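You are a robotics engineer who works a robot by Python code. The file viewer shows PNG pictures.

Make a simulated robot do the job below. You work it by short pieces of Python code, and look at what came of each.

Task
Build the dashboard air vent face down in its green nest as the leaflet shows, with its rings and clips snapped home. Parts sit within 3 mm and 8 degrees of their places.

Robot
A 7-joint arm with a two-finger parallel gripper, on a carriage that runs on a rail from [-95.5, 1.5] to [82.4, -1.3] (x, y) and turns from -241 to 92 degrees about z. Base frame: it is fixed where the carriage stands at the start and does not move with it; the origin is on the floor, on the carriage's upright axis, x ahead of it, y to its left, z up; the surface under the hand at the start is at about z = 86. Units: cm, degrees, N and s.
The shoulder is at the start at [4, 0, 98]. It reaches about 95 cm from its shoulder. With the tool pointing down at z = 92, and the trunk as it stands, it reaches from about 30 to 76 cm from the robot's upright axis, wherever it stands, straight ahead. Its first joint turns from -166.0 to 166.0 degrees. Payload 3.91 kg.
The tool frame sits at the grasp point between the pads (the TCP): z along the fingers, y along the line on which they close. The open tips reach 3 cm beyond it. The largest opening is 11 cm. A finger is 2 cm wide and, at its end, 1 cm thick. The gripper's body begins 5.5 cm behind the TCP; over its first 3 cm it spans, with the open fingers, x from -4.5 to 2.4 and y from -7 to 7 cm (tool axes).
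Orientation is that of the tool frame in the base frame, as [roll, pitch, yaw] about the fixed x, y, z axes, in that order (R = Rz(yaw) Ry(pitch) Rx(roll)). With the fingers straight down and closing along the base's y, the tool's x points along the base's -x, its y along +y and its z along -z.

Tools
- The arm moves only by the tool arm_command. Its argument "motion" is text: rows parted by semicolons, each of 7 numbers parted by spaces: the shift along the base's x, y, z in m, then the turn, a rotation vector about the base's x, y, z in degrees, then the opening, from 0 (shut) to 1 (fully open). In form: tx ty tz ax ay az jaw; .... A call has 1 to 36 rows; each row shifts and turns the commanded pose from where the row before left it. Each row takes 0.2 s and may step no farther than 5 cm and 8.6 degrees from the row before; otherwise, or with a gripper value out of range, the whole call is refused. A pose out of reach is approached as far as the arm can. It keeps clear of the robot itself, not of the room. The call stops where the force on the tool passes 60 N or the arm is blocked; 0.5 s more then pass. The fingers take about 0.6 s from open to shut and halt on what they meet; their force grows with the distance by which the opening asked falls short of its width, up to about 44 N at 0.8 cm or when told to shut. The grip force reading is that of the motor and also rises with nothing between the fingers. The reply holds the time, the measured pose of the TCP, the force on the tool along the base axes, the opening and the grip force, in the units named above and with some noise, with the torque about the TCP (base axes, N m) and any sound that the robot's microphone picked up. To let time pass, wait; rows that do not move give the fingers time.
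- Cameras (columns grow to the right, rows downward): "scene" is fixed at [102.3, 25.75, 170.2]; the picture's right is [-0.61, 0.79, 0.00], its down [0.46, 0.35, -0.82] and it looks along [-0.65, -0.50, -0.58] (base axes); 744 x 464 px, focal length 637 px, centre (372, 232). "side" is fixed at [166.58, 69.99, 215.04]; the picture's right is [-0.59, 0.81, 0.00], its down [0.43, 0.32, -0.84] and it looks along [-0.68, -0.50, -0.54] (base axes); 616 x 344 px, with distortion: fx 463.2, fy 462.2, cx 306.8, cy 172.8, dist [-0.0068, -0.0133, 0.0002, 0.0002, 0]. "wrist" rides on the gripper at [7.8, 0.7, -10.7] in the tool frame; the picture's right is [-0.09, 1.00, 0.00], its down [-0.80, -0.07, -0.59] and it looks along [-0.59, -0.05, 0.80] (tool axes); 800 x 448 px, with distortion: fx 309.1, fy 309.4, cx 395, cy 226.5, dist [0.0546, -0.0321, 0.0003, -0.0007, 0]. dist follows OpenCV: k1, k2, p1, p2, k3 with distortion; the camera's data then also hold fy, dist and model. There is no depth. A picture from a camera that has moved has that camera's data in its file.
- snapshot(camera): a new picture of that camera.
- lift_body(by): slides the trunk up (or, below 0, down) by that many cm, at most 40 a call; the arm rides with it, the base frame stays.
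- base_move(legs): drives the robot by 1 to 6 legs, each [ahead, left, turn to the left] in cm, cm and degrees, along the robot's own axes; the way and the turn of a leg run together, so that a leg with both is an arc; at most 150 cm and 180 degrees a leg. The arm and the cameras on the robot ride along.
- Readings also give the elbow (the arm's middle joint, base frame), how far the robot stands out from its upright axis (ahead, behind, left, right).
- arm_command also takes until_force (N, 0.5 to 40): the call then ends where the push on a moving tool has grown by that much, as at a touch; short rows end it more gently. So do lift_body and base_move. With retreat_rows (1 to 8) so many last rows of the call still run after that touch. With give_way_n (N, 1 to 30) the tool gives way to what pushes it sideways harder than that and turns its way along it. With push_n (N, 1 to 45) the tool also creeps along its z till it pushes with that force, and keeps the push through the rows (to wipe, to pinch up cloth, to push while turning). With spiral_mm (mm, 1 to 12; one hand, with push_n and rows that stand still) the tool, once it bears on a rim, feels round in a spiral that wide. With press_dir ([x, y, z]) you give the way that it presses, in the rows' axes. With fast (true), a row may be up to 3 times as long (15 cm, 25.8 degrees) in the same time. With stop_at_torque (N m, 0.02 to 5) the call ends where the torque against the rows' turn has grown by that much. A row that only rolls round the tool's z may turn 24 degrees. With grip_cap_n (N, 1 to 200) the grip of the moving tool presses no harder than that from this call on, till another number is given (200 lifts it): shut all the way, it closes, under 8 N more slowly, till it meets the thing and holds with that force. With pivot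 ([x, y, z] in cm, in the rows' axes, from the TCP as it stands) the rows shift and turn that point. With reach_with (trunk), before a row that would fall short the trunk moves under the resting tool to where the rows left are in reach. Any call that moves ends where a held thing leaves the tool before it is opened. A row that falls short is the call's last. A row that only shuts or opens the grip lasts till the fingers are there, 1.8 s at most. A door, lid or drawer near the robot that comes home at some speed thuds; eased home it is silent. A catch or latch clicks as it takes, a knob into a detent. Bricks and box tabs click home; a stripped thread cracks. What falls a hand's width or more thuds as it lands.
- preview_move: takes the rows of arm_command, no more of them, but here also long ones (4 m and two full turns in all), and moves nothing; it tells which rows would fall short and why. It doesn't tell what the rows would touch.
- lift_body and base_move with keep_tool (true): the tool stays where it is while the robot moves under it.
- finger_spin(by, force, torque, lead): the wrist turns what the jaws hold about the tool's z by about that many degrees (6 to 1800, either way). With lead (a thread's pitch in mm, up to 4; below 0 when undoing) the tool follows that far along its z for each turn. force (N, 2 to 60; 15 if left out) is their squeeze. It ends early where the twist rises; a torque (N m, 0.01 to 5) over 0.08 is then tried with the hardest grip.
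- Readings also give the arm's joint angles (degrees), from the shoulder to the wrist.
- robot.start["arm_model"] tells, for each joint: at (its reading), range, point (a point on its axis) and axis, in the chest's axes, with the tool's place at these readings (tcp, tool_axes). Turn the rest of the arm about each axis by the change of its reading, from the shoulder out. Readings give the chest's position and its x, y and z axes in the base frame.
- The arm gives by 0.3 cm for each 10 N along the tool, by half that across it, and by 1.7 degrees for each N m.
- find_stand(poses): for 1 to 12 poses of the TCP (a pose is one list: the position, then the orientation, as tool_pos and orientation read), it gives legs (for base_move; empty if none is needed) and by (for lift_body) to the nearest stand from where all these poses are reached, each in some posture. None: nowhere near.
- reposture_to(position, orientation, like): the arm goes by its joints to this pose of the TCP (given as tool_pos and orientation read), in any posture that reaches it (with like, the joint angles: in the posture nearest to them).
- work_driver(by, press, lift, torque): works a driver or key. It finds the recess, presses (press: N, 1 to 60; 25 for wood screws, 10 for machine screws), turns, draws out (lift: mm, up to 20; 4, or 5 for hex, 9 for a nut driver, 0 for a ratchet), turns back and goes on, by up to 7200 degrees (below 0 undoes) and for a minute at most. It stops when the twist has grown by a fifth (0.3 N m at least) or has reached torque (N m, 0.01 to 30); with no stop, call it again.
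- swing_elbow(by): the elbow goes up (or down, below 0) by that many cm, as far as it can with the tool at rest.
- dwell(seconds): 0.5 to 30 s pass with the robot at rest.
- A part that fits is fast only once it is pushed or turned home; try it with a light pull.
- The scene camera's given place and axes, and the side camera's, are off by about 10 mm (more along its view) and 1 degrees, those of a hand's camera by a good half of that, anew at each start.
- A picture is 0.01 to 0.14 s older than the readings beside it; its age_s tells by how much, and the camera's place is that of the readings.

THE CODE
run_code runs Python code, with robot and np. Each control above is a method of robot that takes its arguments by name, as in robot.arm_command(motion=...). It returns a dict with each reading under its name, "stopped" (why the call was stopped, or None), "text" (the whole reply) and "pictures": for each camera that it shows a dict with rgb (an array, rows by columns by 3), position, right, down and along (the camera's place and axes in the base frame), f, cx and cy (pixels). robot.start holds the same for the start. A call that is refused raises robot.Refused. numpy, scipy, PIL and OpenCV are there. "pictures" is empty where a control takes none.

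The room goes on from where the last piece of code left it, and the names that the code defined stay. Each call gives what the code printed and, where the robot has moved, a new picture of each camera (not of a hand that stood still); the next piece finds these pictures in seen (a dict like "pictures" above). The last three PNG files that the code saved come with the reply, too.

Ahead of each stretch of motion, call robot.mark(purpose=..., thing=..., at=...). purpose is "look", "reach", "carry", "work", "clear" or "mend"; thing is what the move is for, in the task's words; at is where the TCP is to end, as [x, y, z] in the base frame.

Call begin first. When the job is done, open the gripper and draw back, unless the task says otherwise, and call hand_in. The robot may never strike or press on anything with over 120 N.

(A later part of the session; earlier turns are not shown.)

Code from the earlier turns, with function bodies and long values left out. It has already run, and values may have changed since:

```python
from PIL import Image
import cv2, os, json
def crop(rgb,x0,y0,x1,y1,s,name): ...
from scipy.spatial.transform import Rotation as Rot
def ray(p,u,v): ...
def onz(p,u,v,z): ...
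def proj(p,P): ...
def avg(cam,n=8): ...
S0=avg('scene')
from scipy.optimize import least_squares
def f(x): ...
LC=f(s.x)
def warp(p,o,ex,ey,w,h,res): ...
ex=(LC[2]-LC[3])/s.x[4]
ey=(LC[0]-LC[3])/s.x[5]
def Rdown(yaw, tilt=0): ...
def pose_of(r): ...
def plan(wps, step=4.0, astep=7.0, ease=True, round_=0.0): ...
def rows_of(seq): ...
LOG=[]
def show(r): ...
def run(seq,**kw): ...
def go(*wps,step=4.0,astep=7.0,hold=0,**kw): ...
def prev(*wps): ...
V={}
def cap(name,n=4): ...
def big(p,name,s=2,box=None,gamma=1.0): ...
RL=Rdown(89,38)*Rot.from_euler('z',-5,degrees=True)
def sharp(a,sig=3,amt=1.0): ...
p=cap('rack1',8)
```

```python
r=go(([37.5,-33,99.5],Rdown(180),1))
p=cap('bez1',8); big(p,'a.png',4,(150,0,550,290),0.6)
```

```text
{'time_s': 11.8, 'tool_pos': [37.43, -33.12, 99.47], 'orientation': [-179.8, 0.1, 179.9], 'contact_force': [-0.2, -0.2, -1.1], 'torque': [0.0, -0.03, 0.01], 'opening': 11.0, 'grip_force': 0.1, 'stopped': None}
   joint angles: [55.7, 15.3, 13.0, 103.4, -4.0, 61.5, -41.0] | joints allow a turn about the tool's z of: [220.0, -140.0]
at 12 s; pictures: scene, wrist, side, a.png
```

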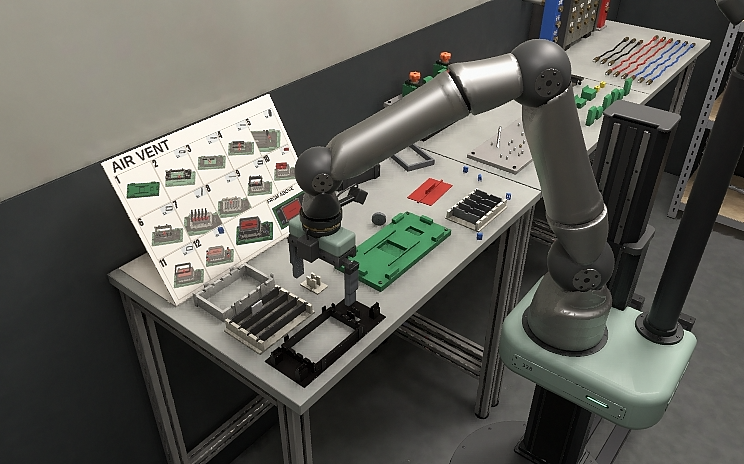

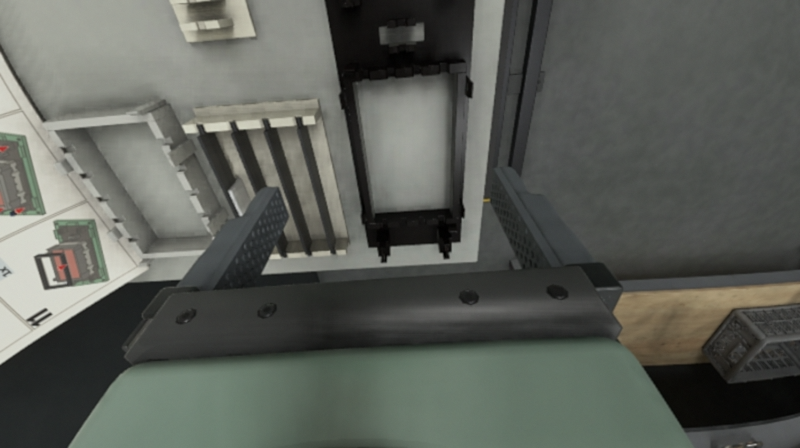

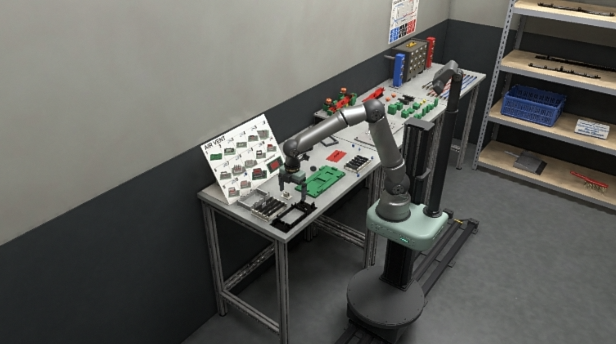

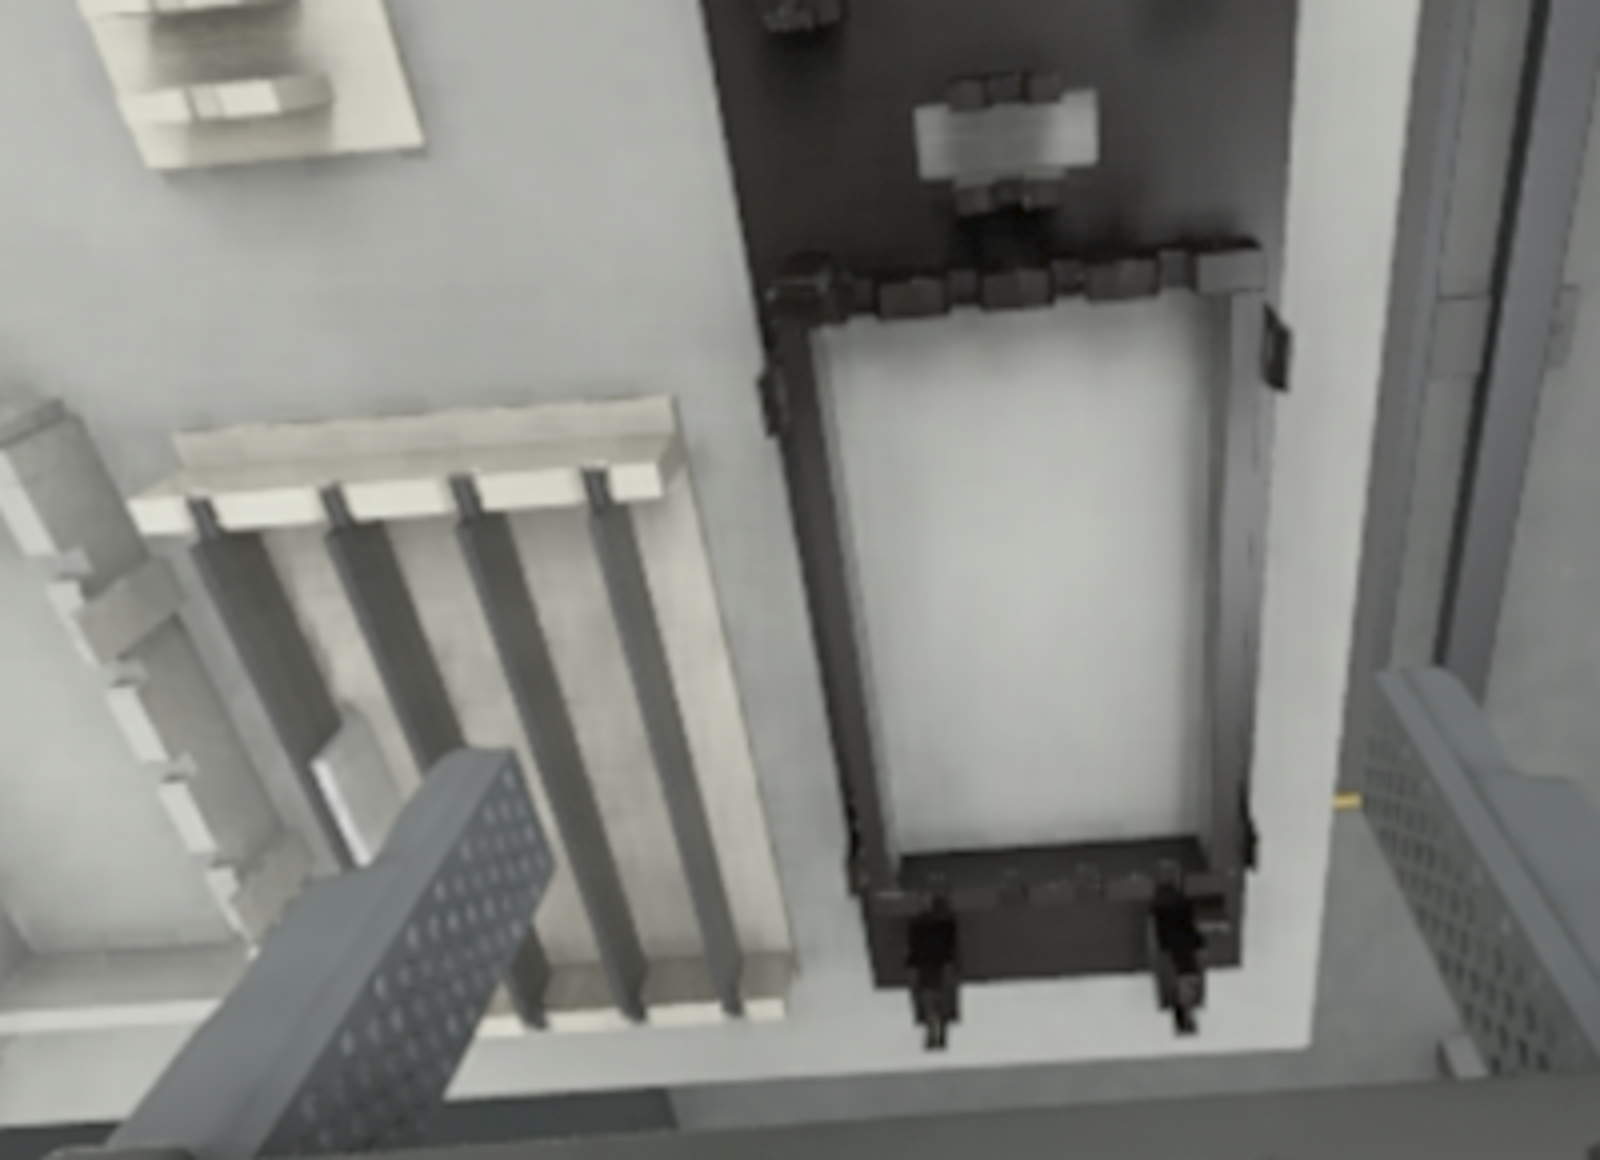

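```python
def camRT(p):
    M=np.stack([p['right'],p['down'],p['along']],1); return np.array(p['position']),Rot.from_matrix(M)
for k,p in V.items():
    c,Rc=camRT(p); print(k,p['tR'].inv().apply(c-p['tp']).round(3),(p['tR'].inv()*Rc).as_rotvec(degrees=True).round(2), 'cmd',(p['tp']-p['cp']).round(2),(p['tR']*p['cR'].inv()).as_rotvec(degrees=True).round(2))
def tiles(items,name,half=14,s=10,cols=6,gamma=0.8):
    # items: (label,picture,u,v); cross at u,v
    T=[]
    for lab,p,u,v in items:
        n=2*half*s
        M=np.array([[1/s,0,u-(n/2-0.5)/s],[0,1/s,v-(n/2-0.5)/s]])
        t=cv2.warpAffine(p['rgb'],M,(n,n),flags=cv2.INTER_CUBIC|cv2.WARP_INVERSE_MAP)
        t=t.astype(float);lo,hi=np.percentile(t,0.5),np.percentile(t,99.5);t=(255*np.clip((t-lo)/(hi-lo+1e-6),0,1)**gamma).astype(np.uint8).copy()
        c=n//2
        for a,b in((6,22),(-22,-6)):
            cv2.line(t,(c+a,c),(c+b,c),(255,0,0),1);cv2.line(t,(c,c+a),(c,c+b),(255,0,0),1)
        cv2.circle(t,(c,c),1,(255,0,0),-1)
        cv2.putText(t,lab,(3,14),0,0.5,(255,255,0),1);cv2.rectangle(t,(0,0),(n-1,n-1),(0,0,255),1);T.append(t)
    while len(T)%cols:T.append(np.zeros_like(T[0]))
    Image.fromarray(np.vstack([np.hstack(T[i:i+cols]) for i in range(0,len(T),cols)])).save(name)
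OBS={ # point: {view:(u,v)}
 'sA':{'w0':(365,139.5),'nest':(250,181.3)},
 'sB':{'w0':(456.3,132.5),'nest':(190.3,37.5)},
 'sC':{'nest':(535.3,159.3),'rack1':(92.5,59)},
 'st1':{'nest':(657.3,117.3),'rack1':(253,62.7),'bez1':(255.7,36.8)},
 'st2':{'nest':(598.3,174.6),'rack1':(203,49.5)},
 'st3':{'rack1':(253.3,129.7),'bez1':(187,41.7)},
 'bz1':{'rack1':(540.3,67.7),'bez1':(368.5,246.7)},
 'rk1':{'rack1':(321,31),'bez1':(317.7,98.7)},
 'red1':{'w0':(365.7,57.3),'nest':(161.3,168.5)},
 'red2':{'w0':(304,69.7),'nest':(202.7,228.3)},
 'nA':{'w0':(463,123),'nest':(174,23)},
}
OBS['st2']={'nest':(615,120.5),'rack1':(203,49.5)}
tiles([(k+' '+v,V[v],*uv) for k,o in OBS.items() for v,uv in o.items()],'a.png',half=12,s=11)
```

```text
w0 [  7.859   0.564 -10.87 ] [-27.49 -30.2   91.61] cmd [0. 0. 0.] [0. 0. 0.]
nest [  7.744   0.653 -10.734] [-27.6  -30.31  91.48] cmd [0.01 0.   0.05] [-0.1  0.  -0.2]
leaf1 [  7.748   0.634 -10.687] [-27.62 -30.33  91.5 ] cmd [ 0.2  -0.03  0.05] [-0.07 -0.    0.26]
leaf2 [  7.724   0.468 -10.772] [-27.6  -30.22  91.45] cmd [0.21 0.13 0.03] [-0.16 -0.09  0.22]
rack1 [  7.89    0.696 -10.755] [-27.59 -30.11  91.36] cmd [-0.1  -0.13  0.29] [-0.13  0.06 -0.1 ]
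bez1 [  7.943   0.829 -10.657] [-27.61 -30.25  91.58] cmd [-0.07 -0.12 -0.03] [-0.2 -0.1 -0.1]
at 12 s; pictures: a.png
```

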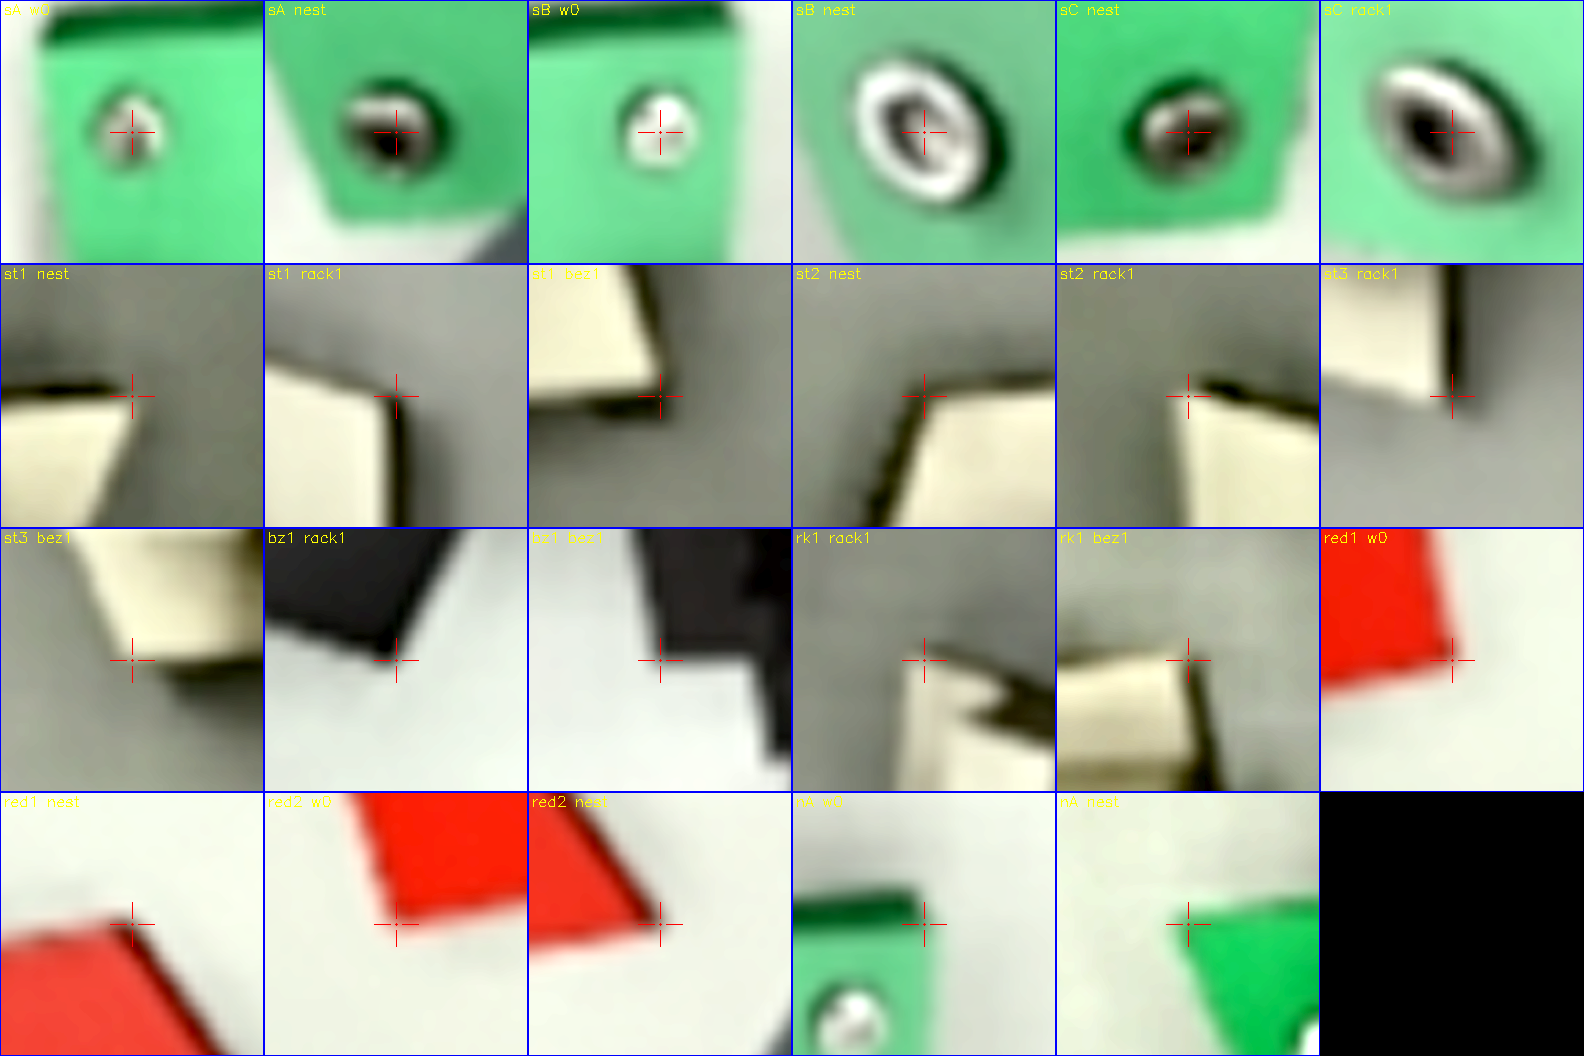

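```python
T0=np.mean([p['tR'].inv().apply(camRT(p)[0]-p['tp']) for p in V.values()],0)
R0=Rot.concatenate([p['tR'].inv()*camRT(p)[1] for p in V.values()]).mean()
def toolpose(p):
    c,Rc=camRT(p);R=Rc*R0.inv();return c-R.apply(T0),R
for k,p in V.items():
    t,R=toolpose(p);print(k,(t-p['cp']).round(3),(R*p['cR'].inv()).as_rotvec(degrees=True).round(2))
print(T0,R0.as_matrix().T.round(4))
# forward kinematics from the arm model for comparison
AM=robot.start['arm_model']
def fk(q,chest):
    p=np.array(AM['tcp']);R=Rot.from_matrix(np.array(AM['tool_axes']).T)
    for i in range(6,-1,-1):
        Q=Rot.from_rotvec(np.array(AM['axis'][i])*np.radians(q[i]-AM['at'][i]));o=np.array(AM['point'][i]);p=o+Q.apply(p-o);R=Q*R
    return p+np.array(chest),R
import re
for t,k in zip(LOG,['nest','leaf1','leaf2','rack1','bez1']):
    q=eval(re.search(r'joint angles: (\[.*?\])',t).group(1));ch=eval(re.search(r'chest position: (\[.*?\])',t).group(1))
    print(k,ch,(fk(q,[0,0,98])[0]-toolpose(V[k])[0]).round(2))
print(LOG[-1])
```

```text
w0 [-0.059 -0.091  0.111] [ 0.    0.09 -0.1 ]
nest [ 0.014 -0.084  0.045] [-0.15  0.04 -0.21]
leaf1 [ 0.189 -0.126  0.065] [-0.15  0.    0.22]
leaf2 [0.052 0.063 0.118] [-0.17 -0.06  0.26]
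rack1 [-0.048 -0.025  0.29 ] [-0.06  0.05  0.07]
bez1 [-0.192  0.064 -0.118] [-0.16 -0.12 -0.18]
[  7.81808429   0.64068865 -10.74585516] [[-0.0885  0.9961  0.001 ]
 [-0.8005 -0.0705 -0.5951]
 [-0.5927 -0.0535  0.8036]]
nest [0.03, -0.02, 98.11] [-0.02  0.08  0.  ]
leaf1 [0.03, -0.02, 98.15] [-0.01  0.01 -0.07]
leaf2 [0.03, -0.02, 98.15] [ 0.18  0.14 -0.07]
rack1 [0.03, -0.03, 98.15] [ 0.09 -0.01 -0.07]
bez1 [0.03, -0.03, 98.15] [ 0.07 -0.19  0.07]
time_s: 11.8
tool_pos: [37.43, -33.12, 99.47]
orientation: [-179.8, 0.1, 179.9]
contact_force: [-0.2, -0.2, -1.1]
torque: [0.0, -0.03, 0.01]
opening: 11.0
grip_force: 0.1
joint angles: [55.7, 15.3, 13.0, 103.4, -4.0, 61.5, -41.0]
elbow: [12.56, -10.42, 133.66]
joints allow a turn about the tool's z of: [220.0, -140.0]
trunk travel left (down, up): [-42.5, 16.5]
robot x, y, heading: [0.23, 0.29, 0.3]
stands out: [103.6, 116.7, 22.0, 40.1]
chest position: [0.03, -0.03, 98.15]
chest axes: [[1.0, 0.0, 0.0], [0.0, 1.0, 0.0001], [0.0, -0.0001, 1.0]]
at 12 s; pictures: none, as the robot has not moved
```

```python
# gripper mask (open jaws)
GM=np.zeros((448,800),np.uint8)
cv2.fillPoly(GM,[np.array([(0,448),(60,440),(115,350),(150,285),(175,280),(220,215),(240,205),(258,180),(285,180),(295,218),(268,278),(510,262),(484,200),(487,160),(520,162),(535,188),(555,190),(595,255),(625,285),(630,335),(710,448)],np.int32)],1)
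def gray(a): return cv2.cvtColor(a,cv2.COLOR_RGB2GRAY).astype(np.float32)
def wmask(p,o,ex,ey,w,h,res):
    q=dict(p);q['rgb']=(1-GM).astype(np.uint8)*255;q['rgb'][:3]=0;q['rgb'][:,:3]=0;q['rgb'][:,-3:]=0
    return warp(q,o,ex,ey,w,h,res)>250
nL=np.cross(ex,ey);nL/=np.linalg.norm(nL);nL*=np.sign(nL[1])
oL=LC[3]+nL*0.8;res=20
WI={k:gray(warp(V[k],oL,ex,ey,45,31,res)) for k in['leaf1','leaf2','nest','rack1','bez1']}
WM={k:wmask(V[k],oL,ex,ey,45,31,res) for k in WI}
def match(a,b,x,y,h=16,s=22,mb=None):
    if y-h-s<0 or x-h-s<0 or y+h+s>=a.shape[0] or x+h+s>=a.shape[1]:return None
    t=cv2.GaussianBlur(a,(0,0),1.2)[y-h:y+h+1,x-h:x+h+1];I=b[y-h-s:y+h+s+1,x-h-s:x+h+s+1]
    c=cv2.matchTemplate(I,t,cv2.TM_CCOEFF_NORMED);j,i=np.unravel_index(c.argmax(),c.shape)
    if c.max()<0.9 or min(i,j)<1 or max(i,j)>2*s-1:return None
    dx=0.5*(c[j,i-1]-c[j,i+1])/(c[j,i-1]-2*c[j,i]+c[j,i+1]);dy=0.5*(c[j-1,i]-c[j+1,i])/(c[j-1,i]-2*c[j,i]+c[j+1,i])
    X,Y=x+i-s,y+j-s
    if not mb[Y-h:Y+h+1,X-h:X+h+1].all():return None
    return X+dx,Y+dy
cs=cv2.goodFeaturesToTrack(WI['leaf2'],160,0.03,18,mask=cv2.erode(WM['leaf2'].astype(np.uint8),np.ones((35,35))),blockSize=15).reshape(-1,2).astype(int)
LOBS={}
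for n,(x,y) in enumerate(cs):
    o={'leaf2':tuple(proj(V['leaf2'],oL+ex*x/res+ey*y/res)[0])}
    for k in['leaf1','nest','rack1','bez1']:
        m=match(WI['leaf2'],WI[k],x,y,mb=WM[k])
        if m:o[k]=tuple(proj(V[k],oL+ex*m[0]/res+ey*m[1]/res)[0])
    if len(o)>1:LOBS['L%d'%n]=o
from collections import Counter
print(Counter(k for o in LOBS.values() for k in o))
OBS.update({
 'sA':{'w0':(364.8,139.5),'nest':(249.4,181.4)},
 'sB':{'w0':(456.4,132.3),'nest':(190.0,37.3)},
 'sC':{'nest':(535.5,159.3),'rack1':(92.2,58.8)},
 'st1':{'nest':(658.0,117.6),'rack1':(252.3,63.0),'bez1':(255.7,36.8)},
 'st2':{'nest':(615.6,120.6),'rack1':(201.9,48.6)},
 'st3':{'rack1':(252.5,131),'bez1':(186.2,41.8)},
 'bz1':{'rack1':(540.2,68.2),'bez1':(368.3,246.7)},
 'rk1':{'rack1':(319.7,30.3),'bez1':(317.2,98.2)},
 'red1':{'w0':(366.6,57.4),'nest':(160.3,167.8)},
 'red2':{'w0':(303.5,70.2),'nest':(202.2,228.6)},
 'nA':{'w0':(464.2,123),'nest':(172.7,22.5)}})
HE=np.zeros(6)
def mkcam(p,he,d=np.zeros(6),src='mix'):
    t1,R1=p['tp'],p['tR'];t2,R2=toolpose(p)
    if src=='read':t,R=t1,R1
    elif src=='cam':t,R=t2,R2
    else:t=(t1+t2)/2;R=Rot.concatenate([R1,R2]).mean()
    t=t+d[:3];R=Rot.from_rotvec(d[3:],degrees=True)*R
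    M=(R*Rot.from_rotvec(he[3:],degrees=True)*R0).as_matrix()
    q=dict(p);q.update(position=t+R.apply(T0+he[:3]),right=M[:,0],down=M[:,1],along=M[:,2],T=t,TR=R);return q
def tri(obs,C):
    A=np.zeros((3,3));b=np.zeros(3)
    for k,(u,v) in obs.items():
        d=ray(C[k],u,v);M=np.eye(3)-np.outer(d,d);A+=M;b+=M@C[k]['position']
    return np.linalg.solve(A,b)
from scipy.sparse import lil_matrix
def ba(obs,src,sp=0.07,sr=0.07,verbose=True):
    vs=sorted({k for o in obs.values() for k in o});names=list(obs)
    C={k:mkcam(V[k],HE,src=src) for k in vs};P0=np.array([tri(obs[n],C) for n in names])
    idx={k:[i for i,n in enumerate(names) if k in obs[n]] for k in vs};uv={k:np.array([obs[names[i]][k] for i in idx[k]]) for k in vs}
    Li=[i for i,n in enumerate(names) if n[0]=='L'];nv=len(vs)
    def f(x):
        he=x[:6];D=x[9:9+6*nv].reshape(-1,6);P=x[9+6*nv:].reshape(-1,3);out=[he/np.array([.6,.6,.6,.6,.6,.6]),(D/np.array([sp]*3+[sr]*3)).ravel()]
        for j,k in enumerate(vs):out.append(((proj(mkcam(V[k],he,D[j],src),P[idx[k]])-uv[k])/0.35).ravel())
        Q=P[Li]-oL;out.append((Q@nL-x[6]-x[7]*(Q@ex)-x[8]*(Q@ey))/0.02)
        return np.concatenate(out)
    x0=np.concatenate([HE,np.zeros(3+6*nv),P0.ravel()])
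    s=least_squares(f,x0,loss='soft_l1',f_scale=2,x_scale='jac',max_nfev=40)
    cov=np.linalg.inv(s.jac.T@s.jac)
    D=s.x[9:9+6*nv].reshape(-1,6);P=s.x[9+6*nv:].reshape(-1,3)
    if verbose:
        print(src,'cost',round(s.cost,1),'he',s.x[:6].round(3),'sd',np.sqrt(np.diag(cov))[:6].round(3))
        for j,k in enumerate(vs):
            e=proj(mkcam(V[k],s.x[:6],D[j],src),P[idx[k]])-uv[k];print('  ',k,D[j].round(2),'rms',np.sqrt((e**2).mean()).round(2))
    return s.x[:6],dict(zip(vs,D)),dict(zip(names,P))
for src in('read','cam'):
    he,D,P=ba({**OBS,**LOBS},src)
    print({k:P[k].round(2).tolist() for k in OBS})
```

```text
Counter({'leaf2': 83, 'leaf1': 40, 'nest': 29, 'rack1': 18, 'bez1': 1})
read cost 12342.8 he [ 0.008  0.026 -0.042  0.052  0.111  0.219] sd [0.149 0.168 0.223 0.159 0.259 0.159]
   bez1 [-0.42 -0.47  0.22 -0.08  0.02 -0.32] rms 4.31
   leaf1 [ 0.04 -0.03 -0.05 -0.    0.06 -0.04] rms 0.24
   leaf2 [-0.    0.09 -0.03  0.21  0.07 -0.01] rms 2.99
   nest [-0.02 -0.23  0.29 -0.34 -0.09 -0.24] rms 0.17
   rack1 [ 0.26 -0.16  0.06  0.13  0.78 -0.43] rms 1.3
   w0 [-0.05  0.13 -0.13  0.06  0.02 -0.04] rms 0.23
{'sA': [-3.42, -43.31, 88.3], 'sB': [-3.25, -33.23, 88.19], 'sC': [20.2, -44.32, 86.98], 'st1': [29.86, -42.35, 85.62], 'st2': [26.57, -42.29, 85.61], 'st3': [30.37, -46.43, 87.39], 'bz1': [48.36, -37.58, 87.39], 'rk1': [34.46, -39.03, 87.28], 'red1': [-11.09, -42.07, 86.87], 'red2': [-10.55, -48.51, 87.01], 'nA': [-4.09, -32.38, 87.9]}
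cam cost 26854.2 he [ 0.006 -0.001 -0.013  0.093  0.079  0.227] sd [0.16  0.179 0.198 0.196 0.269 0.15 ]
   bez1 [-0.27 -0.5   0.23 -0.41  0.05 -0.3 ] rms 5.04
   leaf1 [-0.06 -0.04 -0.02 -0.03 -0.08 -0.02] rms 0.26
   leaf2 [ 0.02  0.01 -0.02  0.07 -0.13  0.05] rms 2.31
   nest [-0.02 -0.14  0.28 -0.64 -0.21 -0.4 ] rms 0.64
   rack1 [-0.01 -0.04  0.03 -0.24  0.11 -0.07] rms 5.03
   w0 [-0.03  0.2  -0.18  0.1   0.02 -0.05] rms 0.28
{'sA': [-3.47, -43.38, 88.26], 'sB': [-3.25, -33.28, 88.11], 'sC': [20.19, -44.36, 86.84], 'st1': [29.79, -42.29, 85.54], 'st2': [26.52, -42.3, 85.55], 'st3': [30.41, -46.18, 87.67], 'bz1': [48.07, -37.37, 87.69], 'rk1': [34.4, -38.87, 87.66], 'red1': [-11.15, -42.13, 86.81], 'red2': [-10.62, -48.57, 86.99], 'nA': [-4.08, -32.43, 87.82]}
at 12 s; pictures: none, as the robot has not moved
```

```python
def gn(f,x0,it=15,nprior=0,c=2.0):
    x=x0.copy();lam=1e-6
    for i in range(it):
        r=f(x);J=np.empty((len(r),len(x)))
        for j in range(len(x)):
            y=x.copy();y[j]+=1e-4;J[:,j]=(f(y)-r)/1e-4
        w=1/(1+(r/c)**2) if i>=2 else np.ones(len(r))/np.sqrt(1+(r/(4*c))**2)
        w[:nprior]=1
        H=J.T@(J*w[:,None]);dx=-np.linalg.solve(H+lam*np.eye(len(x)),J.T@(w*r));x=x+dx
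        if np.abs(dx).max()<2e-4 and i>3:break
    return x,np.linalg.inv(H+lam*np.eye(len(x))),f(x)
def ba(obs,src,sp=0.07,sr=0.07,verbose=True,extra=None):
    vs=sorted({k for o in obs.values() for k in o});names=list(obs)
    C={k:mkcam(V[k],HE,src=src) for k in vs};P0=np.array([tri(obs[n],C) for n in names])
    idx={k:[i for i,n in enumerate(names) if k in obs[n]] for k in vs};uv={k:np.array([obs[names[i]][k] for i in idx[k]]) for k in vs}
    Li=[i for i,n in enumerate(names) if n[0]=='L'];nv=len(vs);cache={}
    def cam(k,he,d):
        key=(k,he.tobytes(),d.tobytes())
        if key not in cache:cache[key]=mkcam(V[k],he,d,src)
        return cache[key]
    def f(x):
        he=x[:6];D=x[9:9+6*nv].reshape(-1,6);P=x[9+6*nv:].reshape(-1,3);out=[he/np.array([.6,.6,.6,.6,.6,.6]),(D/np.array([sp]*3+[sr]*3)).ravel()]
        for j,k in enumerate(vs):out.append(((proj(cam(k,he,D[j]),P[idx[k]])-uv[k])/0.35).ravel())
        if Li:
            Q=P[Li]-oL;out.append((Q@nL-x[6]-x[7]*(Q@ex)-x[8]*(Q@ey))/0.02)
        if extra:out.append(extra(dict(zip(names,P)),he))
        return np.concatenate(out)
    x0=np.concatenate([HE,np.zeros(3+6*nv),P0.ravel()])
    x,cov,r=gn(f,x0,nprior=6+6*nv)
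    D=x[9:9+6*nv].reshape(-1,6);P=x[9+6*nv:].reshape(-1,3)
    if verbose:
        print(src,'prior cost',(r[6:6+6*nv]**2).sum().round(1),'he',x[:6].round(3),'sd',np.sqrt(np.diag(cov))[:6].round(3))
        for j,k in enumerate(vs):
            e=np.linalg.norm(proj(mkcam(V[k],x[:6],D[j],src),P[idx[k]])-uv[k],axis=1);print('  ',k,D[j].round(2),'med',np.median(e).round(2),[(names[i],round(float(a),1)) for i,a in zip(idx[k],e) if a>1])
    return x[:6],dict(zip(vs,D)),dict(zip(names,P))
C={k:mkcam(V[k],HE) for k in V}
for n,o in OBS.items():
    P=tri(o,C);print(n,P.round(2),{k:(proj(C[k],P)[0]-uv).round(1).tolist() for k,uv in o.items()})
for src in('read','cam'):
    he,D,P=ba({**OBS,**LOBS},src)
    print({k:P[k].round(2).tolist() for k in OBS})
```

```text
sA [ -3.27 -43.35  88.1 ] {'w0': [1.5, -0.9], 'nest': [1.4, 2.2]}
sB [ -3.13 -33.22  88.13] {'w0': [0.9, -0.3], 'nest': [1.2, 1.8]}
sC [ 20.28 -44.24  86.62] {'nest': [-0.2, 2.2], 'rack1': [0.5, -2.8]}
st1 [ 30.35 -42.16  85.26] {'nest': [5.1, 1.4], 'rack1': [8.7, -0.4], 'bez1': [-5.2, -13.5]}
st2 [ 26.59 -42.12  85.32] {'nest': [-0.6, 2.6], 'rack1': [0.5, -3.2]}
st3 [ 30.78 -45.72  87.91] {'rack1': [1.9, -4.0], 'bez1': [-6.0, -0.7]}
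bz1 [ 48.31 -37.03  87.56] {'rack1': [4.4, -4.9], 'bez1': [-3.4, -0.8]}
rk1 [ 34.63 -38.53  87.91] {'rack1': [2.5, -5.7], 'bez1': [-5.0, -0.9]}
red1 [-10.99 -42.16  86.61] {'w0': [1.4, -0.7], 'nest': [1.4, 1.6]}
red2 [-10.44 -48.66  86.68] {'w0': [1.9, -1.2], 'nest': [1.5, 2.1]}
nA [ -3.97 -32.38  87.85] {'w0': [0.8, -0.2], 'nest': [1.1, 1.6]}
read prior cost 10.6 he [ 0.49   0.63  -0.867 -0.184  0.434  0.335] sd [0.074 0.071 0.138 0.093 0.162 0.087]
   bez1 [-0.03  0.01 -0.03  0.01  0.02  0.03] med 0.15 [('L123', 6.4)]
   leaf1 [-0.04 -0.05 -0.03 -0.01  0.03 -0.04] med 0.05 []
   leaf2 [-0.06  0.08  0.05 -0.01 -0.02 -0.01] med 0.05 [('L35', 10.9), ('L88', 10.8)]
   nest [ 0.01 -0.04  0.05 -0.01 -0.02 -0.03] med 0.08 []
   rack1 [ 0.12  0.05 -0.03  0.01 -0.01  0.04] med 0.06 []
   w0 [ 0.   -0.04 -0.02 -0.01 -0.   -0.01] med 0.12 []
{'sA': [-3.44, -43.05, 87.51], 'sB': [-3.28, -32.43, 87.49], 'sC': [20.87, -43.37, 87.61], 'st1': [30.39, -41.35, 86.41], 'st2': [27.18, -41.31, 86.36], 'st3': [30.27, -46.22, 86.27], 'bz1': [49.95, -36.71, 85.63], 'rk1': [34.6, -38.27, 86.26], 'red1': [-11.49, -41.72, 86.03], 'red2': [-10.92, -48.51, 86.08], 'nA': [-4.16, -31.54, 87.21]}
cam prior cost 6.0 he [ 0.562  0.561 -1.07  -0.206  0.487  0.23 ] sd [0.074 0.072 0.138 0.094 0.162 0.087]
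   bez1 [ 0.01 -0.03  0.03  0.    0.02  0.08] med 0.22 [('L123', 6.7)]
   leaf1 [-0.04 -0.03 -0.02  0.    0.03  0.01] med 0.06 [('L35', 4.1), ('L88', 4.3)]
   leaf2 [ 0.07  0.05  0.02 -0.01 -0.05 -0.03] med 0.05 [('L35', 10.4), ('L88', 10.2)]
   nest [-0.01 -0.02  0.02  0.    0.   -0.02] med 0.07 []
   rack1 [-0.02  0.   -0.02 -0.01  0.01 -0.03] med 0.08 []
   w0 [-0.02  0.02 -0.03  0.02  0.01 -0.01] med 0.08 []
{'sA': [-3.58, -43.13, 87.54], 'sB': [-3.42, -32.45, 87.56], 'sC': [20.76, -43.27, 87.87], 'st1': [30.23, -41.23, 86.65], 'st2': [27.03, -41.2, 86.61], 'st3': [30.12, -46.11, 86.45], 'bz1': [49.76, -36.54, 85.83], 'rk1': [34.43, -38.15, 86.49], 'red1': [-11.69, -41.8, 86.05], 'red2': [-11.11, -48.64, 86.1], 'nA': [-4.31, -31.55, 87.28]}
at 12 s; pictures: none, as the robot has not moved
```

```python
for k in('L35','L88','L123'):LOBS.pop(k)
HE,D,P=ba({**OBS,**LOBS},'mix',0.05,0.05)
print({k:P[k].round(2).tolist() for k in OBS})
def toolcam(he,rgb=None):
    M=(Rot.from_rotvec(he[3:],degrees=True)*R0).as_matrix();q=dict(V['nest']);q.update(position=T0+he[:3],right=M[:,0],down=M[:,1],along=M[:,2])
    if rgb is not None:q['rgb']=rgb
    return q
def view(p,box,s,name=None,lines=(),pts=(),gamma=1.0,grid=0,col=(255,0,0),stretch=False):
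    x0,y0,x1,y1=box
    M=np.array([[1/s,0,x0],[0,1/s,y0]],float)
    a=cv2.warpAffine(p['rgb'],M,(int((x1-x0)*s),int((y1-y0)*s)),flags=cv2.INTER_CUBIC|cv2.WARP_INVERSE_MAP).astype(float)
    if stretch: a=np.clip((a-stretch[0])/(stretch[1]-stretch[0]),0,1)*255
    a=(255*(a/255.)**gamma).astype(np.uint8).copy()
    for L in lines:
        L=np.array(L,float);Q=np.vstack([np.linspace(L[i],L[i+1],8) for i in range(len(L)-1)])
        uv=(proj(p,Q)-[x0,y0])*s;cv2.polylines(a,[(uv*16).astype(np.int32)],False,col,1,cv2.LINE_AA,4)
    for q in pts:
        uv=(proj(p,q)[0]-[x0,y0])*s;cv2.drawMarker(a,tuple(int(round(t)) for t in uv),(0,255,255),cv2.MARKER_CROSS,9,1)
    if grid:
        for x in range(-(-x0//grid)*grid,x1,grid):
            X=int((x-x0)*s);cv2.line(a,(X,0),(X,8),(255,255,0),1);cv2.putText(a,str(x),(X+2,20),0,0.4,(255,255,0),1)
        for y in range(-(-y0//grid)*grid,y1,grid):
            Y=int((y-y0)*s);cv2.line(a,(0,Y),(8,Y),(255,255,0),1);cv2.putText(a,str(y),(10,Y+4),0,0.4,(255,255,0),1)
    if name:Image.fromarray(a).save(name)
    return a
tc=toolcam(HE,V['leaf1']['rgb'])
fl=[[(1,s*5.5,-3),(1,s*5.5,3),(-1,s*5.5,3),(-1,s*5.5,-3)] for s in(1,-1)]+[[(1,s*5.5,3),(1,s*6.5,3),(1,s*6.5,0)] for s in(1,-1)]
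tc2=toolcam(HE,V['rack1']['rgb'])
Image.fromarray(np.vstack([np.hstack([view(t,(200,170,310,270),6.5,lines=fl,gamma=0.6,grid=20),view(t,(470,150,580,250),6.5,lines=fl,gamma=0.6,grid=20)]) for t in(tc,tc2)])).save('a.png')
```

```text
mix prior cost 6.6 he [ 0.538  0.628 -1.005 -0.15   0.415  0.292] sd [0.056 0.061 0.102 0.086 0.132 0.065]
   bez1 [-0.01 -0.01  0.01 -0.01  0.    0.  ] med 0.09 []
   leaf1 [-0.03 -0.04 -0.02 -0.    0.01 -0.01] med 0.05 []
   leaf2 [ 0.01  0.06  0.04 -0.01 -0.01  0.  ] med 0.04 []
   nest [ 0.   -0.02  0.02 -0.01 -0.   -0.  ] med 0.07 []
   rack1 [ 0.04  0.02 -0.05  0.02 -0.01  0.01] med 0.06 []
   w0 [-0.   -0.01 -0.01 -0.    0.   -0.01] med 0.1 []
{'sA': [-3.49, -43.08, 87.59], 'sB': [-3.33, -32.44, 87.59], 'sC': [20.82, -43.32, 87.77], 'st1': [30.32, -41.29, 86.55], 'st2': [27.11, -41.25, 86.5], 'st3': [30.19, -46.18, 86.36], 'bz1': [49.81, -36.62, 85.87], 'rk1': [34.52, -38.21, 86.4], 'red1': [-11.57, -41.76, 86.11], 'red2': [-11.0, -48.57, 86.16], 'nA': [-4.21, -31.54, 87.3]}
at 12 s; pictures: a.png
```

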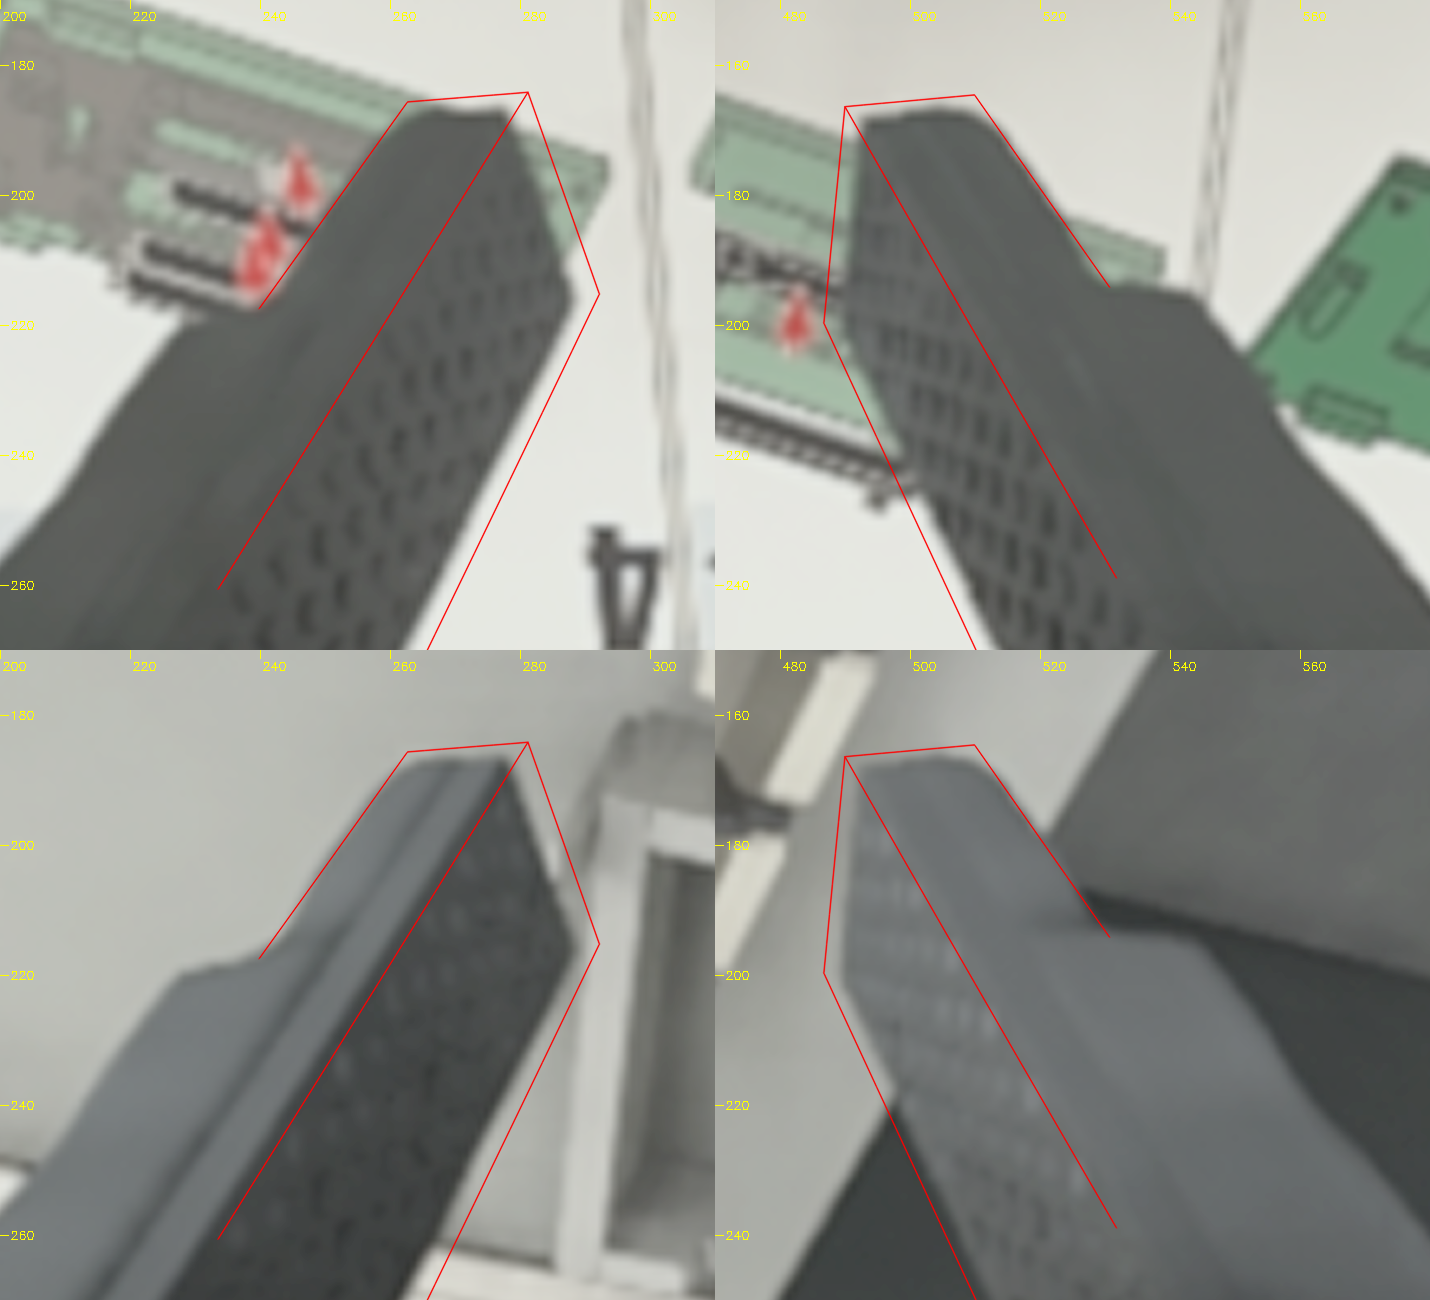

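```python
def onplane(p,u,v,n,d0):
    d=ray(p,u,v);o=np.array(p['position']);n=np.array(n,float);return o+d*(d0-o@n)/(d@n)
FT={'Lf':(278.0,186.7,1),'Lb':(288.6,216.3,-1),'Rf':(492.5,168.2,1),'Rb':(489.4,201.3,-1)}
for k,(u,v,x) in FT.items():print(k,onplane(tc,u,v,[1,0,0],x).round(2),onz(tc,u,v,3).round(2),onz(tc,u,v,2.6).round(2))
for u,v in((185.5,316),(267,310.8),(469,297.3),(557.3,292)):print(onplane(tc,u,v,[1,0,0],2.4).round(2))
C={k:mkcam(V[k],HE,D.get(k,np.zeros(6))) for k in V}
def ortho(p,x0,x1,y0,y1,z,res,name=None,gamma=1.0,lines=(),tick=1,stretch=None,sh=0):
    # plan view as seen from the robot: x falls to the right, y grows downward
    a=warp(p,[x1,y0,z],[-1,0,0],[0,1,0],x1-x0,y1-y0,res).astype(float)
    if sh:a=sharp(a,res*0.08,sh).astype(float)
    if stretch:a=np.clip((a-stretch[0])/(stretch[1]-stretch[0]),0,1)*255
    a=(255*(a/255.)**gamma).astype(np.uint8).copy()
    for x in np.arange(np.ceil(x0/tick)*tick,x1,tick):
        X=int(round((x1-x)*res));cv2.line(a,(X,0),(X,8),(255,255,0),1);cv2.putText(a,'%g'%x,(X-8,20),0,0.4,(255,255,0),1)
    for y in np.arange(np.ceil(y0/tick)*tick,y1,tick):
        Y=int(round((y-y0)*res));cv2.line(a,(0,Y),(8,Y),(255,255,0),1);cv2.putText(a,'%g'%y,(10,Y+4),0,0.4,(255,255,0),1)
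    for L in lines:
        L=np.array(L,float);uv=np.stack([(x1-L[:,0])*res,(L[:,1]-y0)*res],1);cv2.polylines(a,[(uv*16).astype(np.int32)],False,(255,0,0),1,cv2.LINE_AA,4)
    if name:Image.fromarray(a).save(name)
    return a
ortho(C['nest'],-6,24,-47,-29,87.3,50,'a.png',sh=1)
ortho(C['bez1'],26,53,-42,-24,86.0,55,'b.png',gamma=0.6)
```

```text
Lf [ 1.   -5.59  2.73] [ 0.86 -5.71  3.  ] [ 1.07 -5.52  2.6 ]
Lb [-1.   -5.68  2.91] [-1.06 -5.72  3.  ] [-0.8  -5.53  2.6 ]
Rf [1.   5.57 2.77] [0.88 5.64 3.  ] [1.08 5.52 2.6 ]
Rb [-1.    5.6   2.81] [-1.12  5.66  3.  ] [-0.87  5.54  2.6 ]
[ 2.4  -4.56 -6.67]
[ 2.4  -2.49 -6.69]
[ 2.4   2.51 -6.68]
[ 2.4   4.58 -6.67]
at 12 s; pictures: a.png, b.png
```

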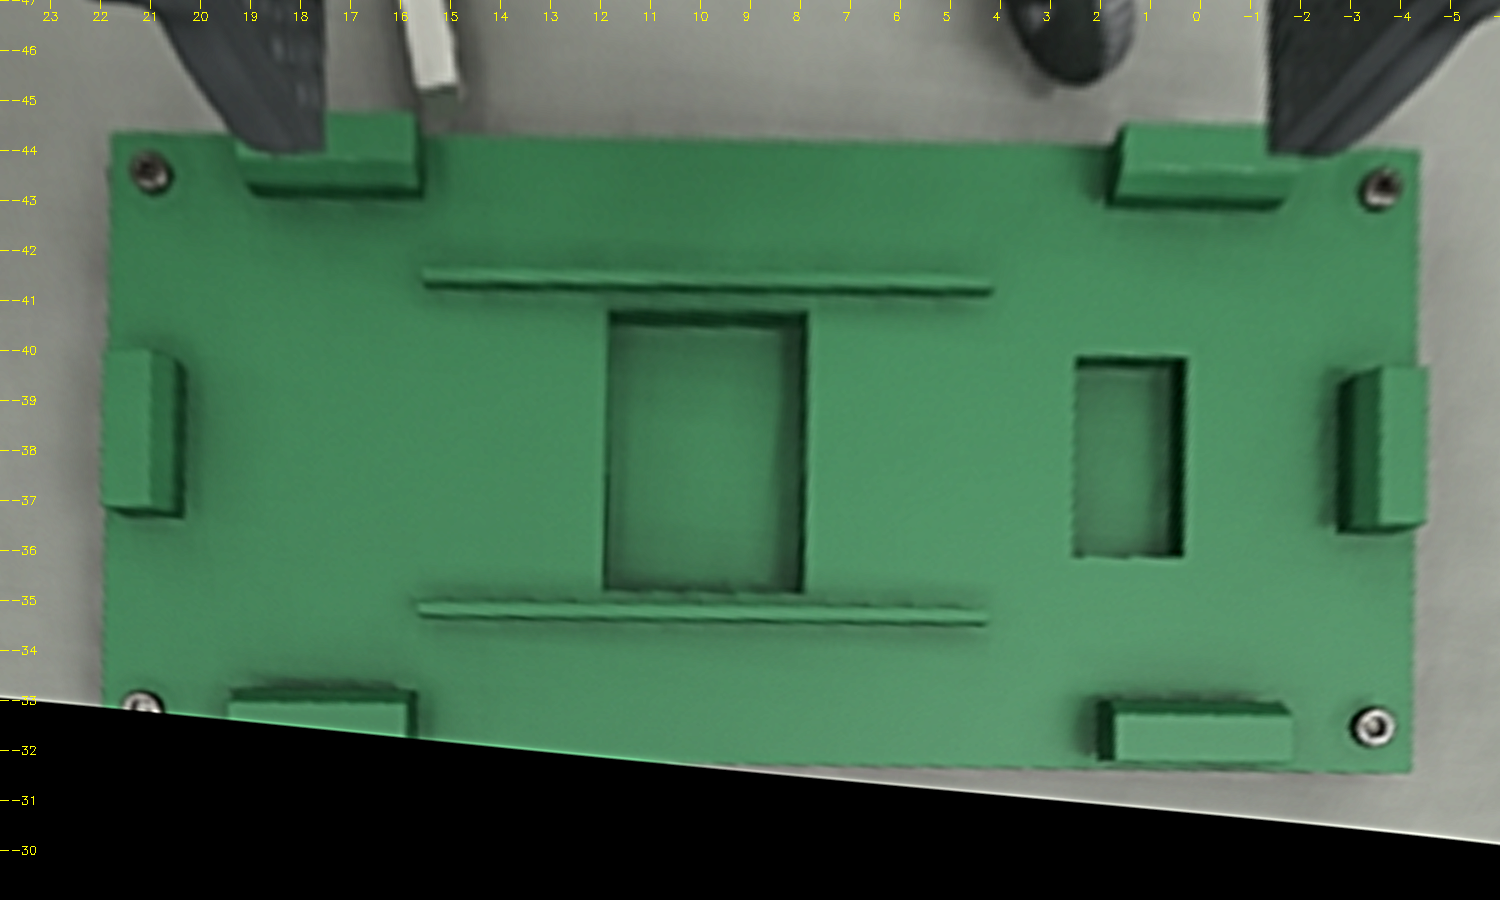

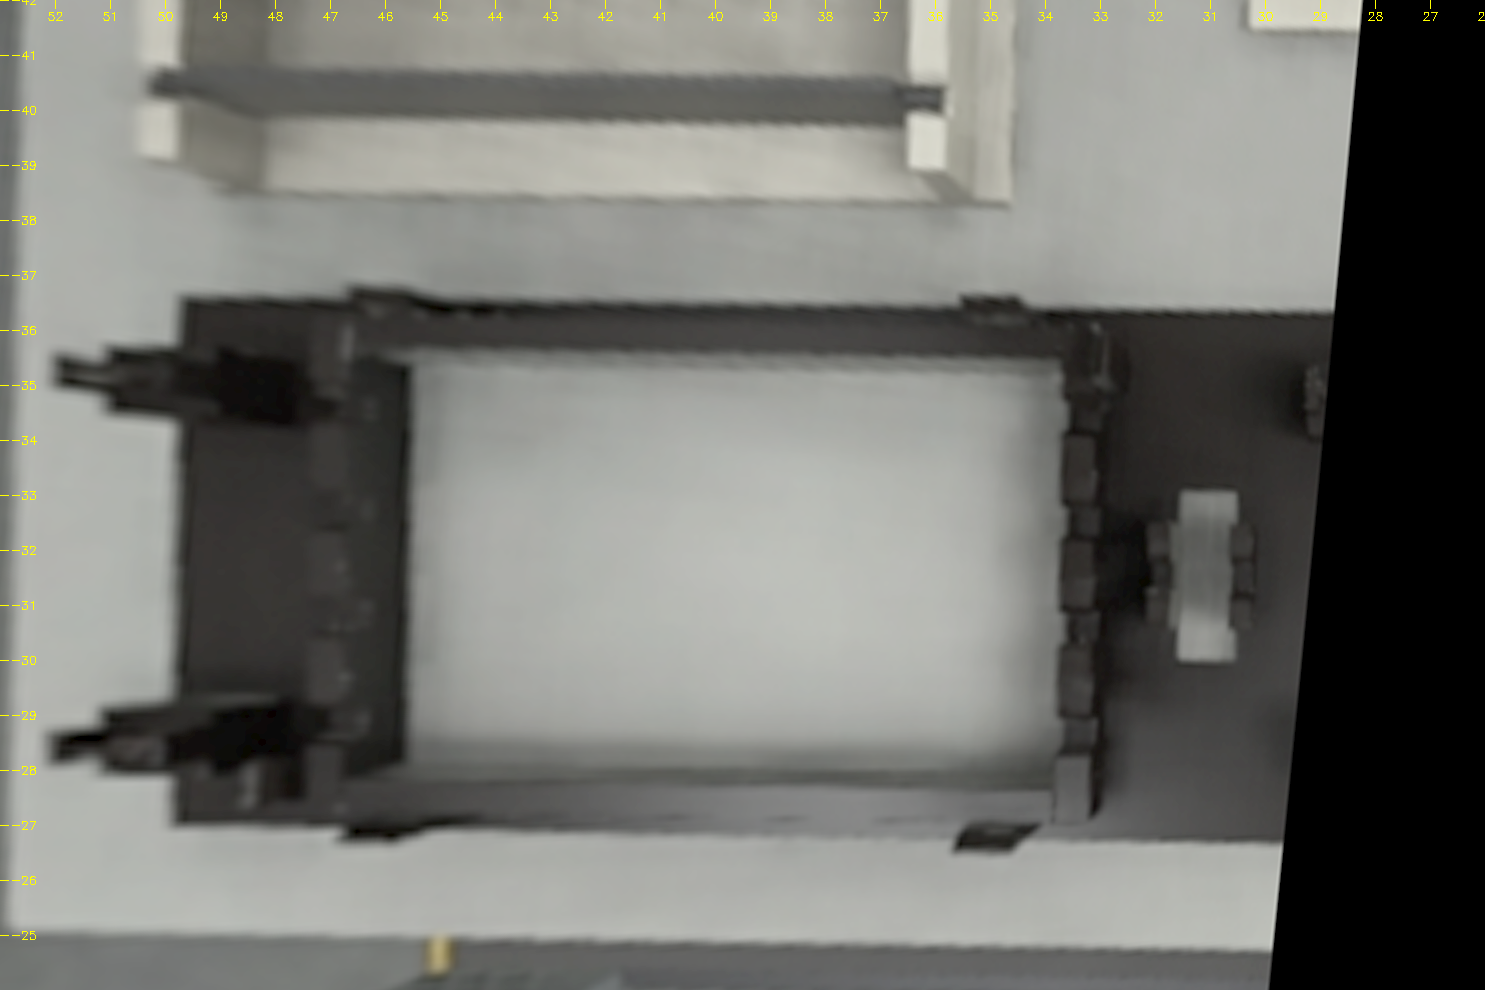

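```python
S0=dict(S0)
sp={'sA':(407.3,213.0),'sB':(445.8,229.0),'sC':(339.8,261.6),'st1':(317.8,293.2),'st2':(327.5,285.4),'st3':(300.0,284.2),'bz1':(265.0,361.0),'rk1':(314.3,311.8),'red1':(430.8,205.5),'red2':(407.0,197.5),'nA':(450.7,229.7)}
tiles([(k,S0,*uv) for k,uv in sp.items()],'a.png',half=10,s=13)
view(C['rack1'],(330,0,600,90),6,'b.png',gamma=0.6,grid=10)
view(C['nest'],(620,0,800,70),8,'c.png',gamma=0.5,grid=10)
```

```text
at 12 s; pictures: a.png, b.png, c.png
```

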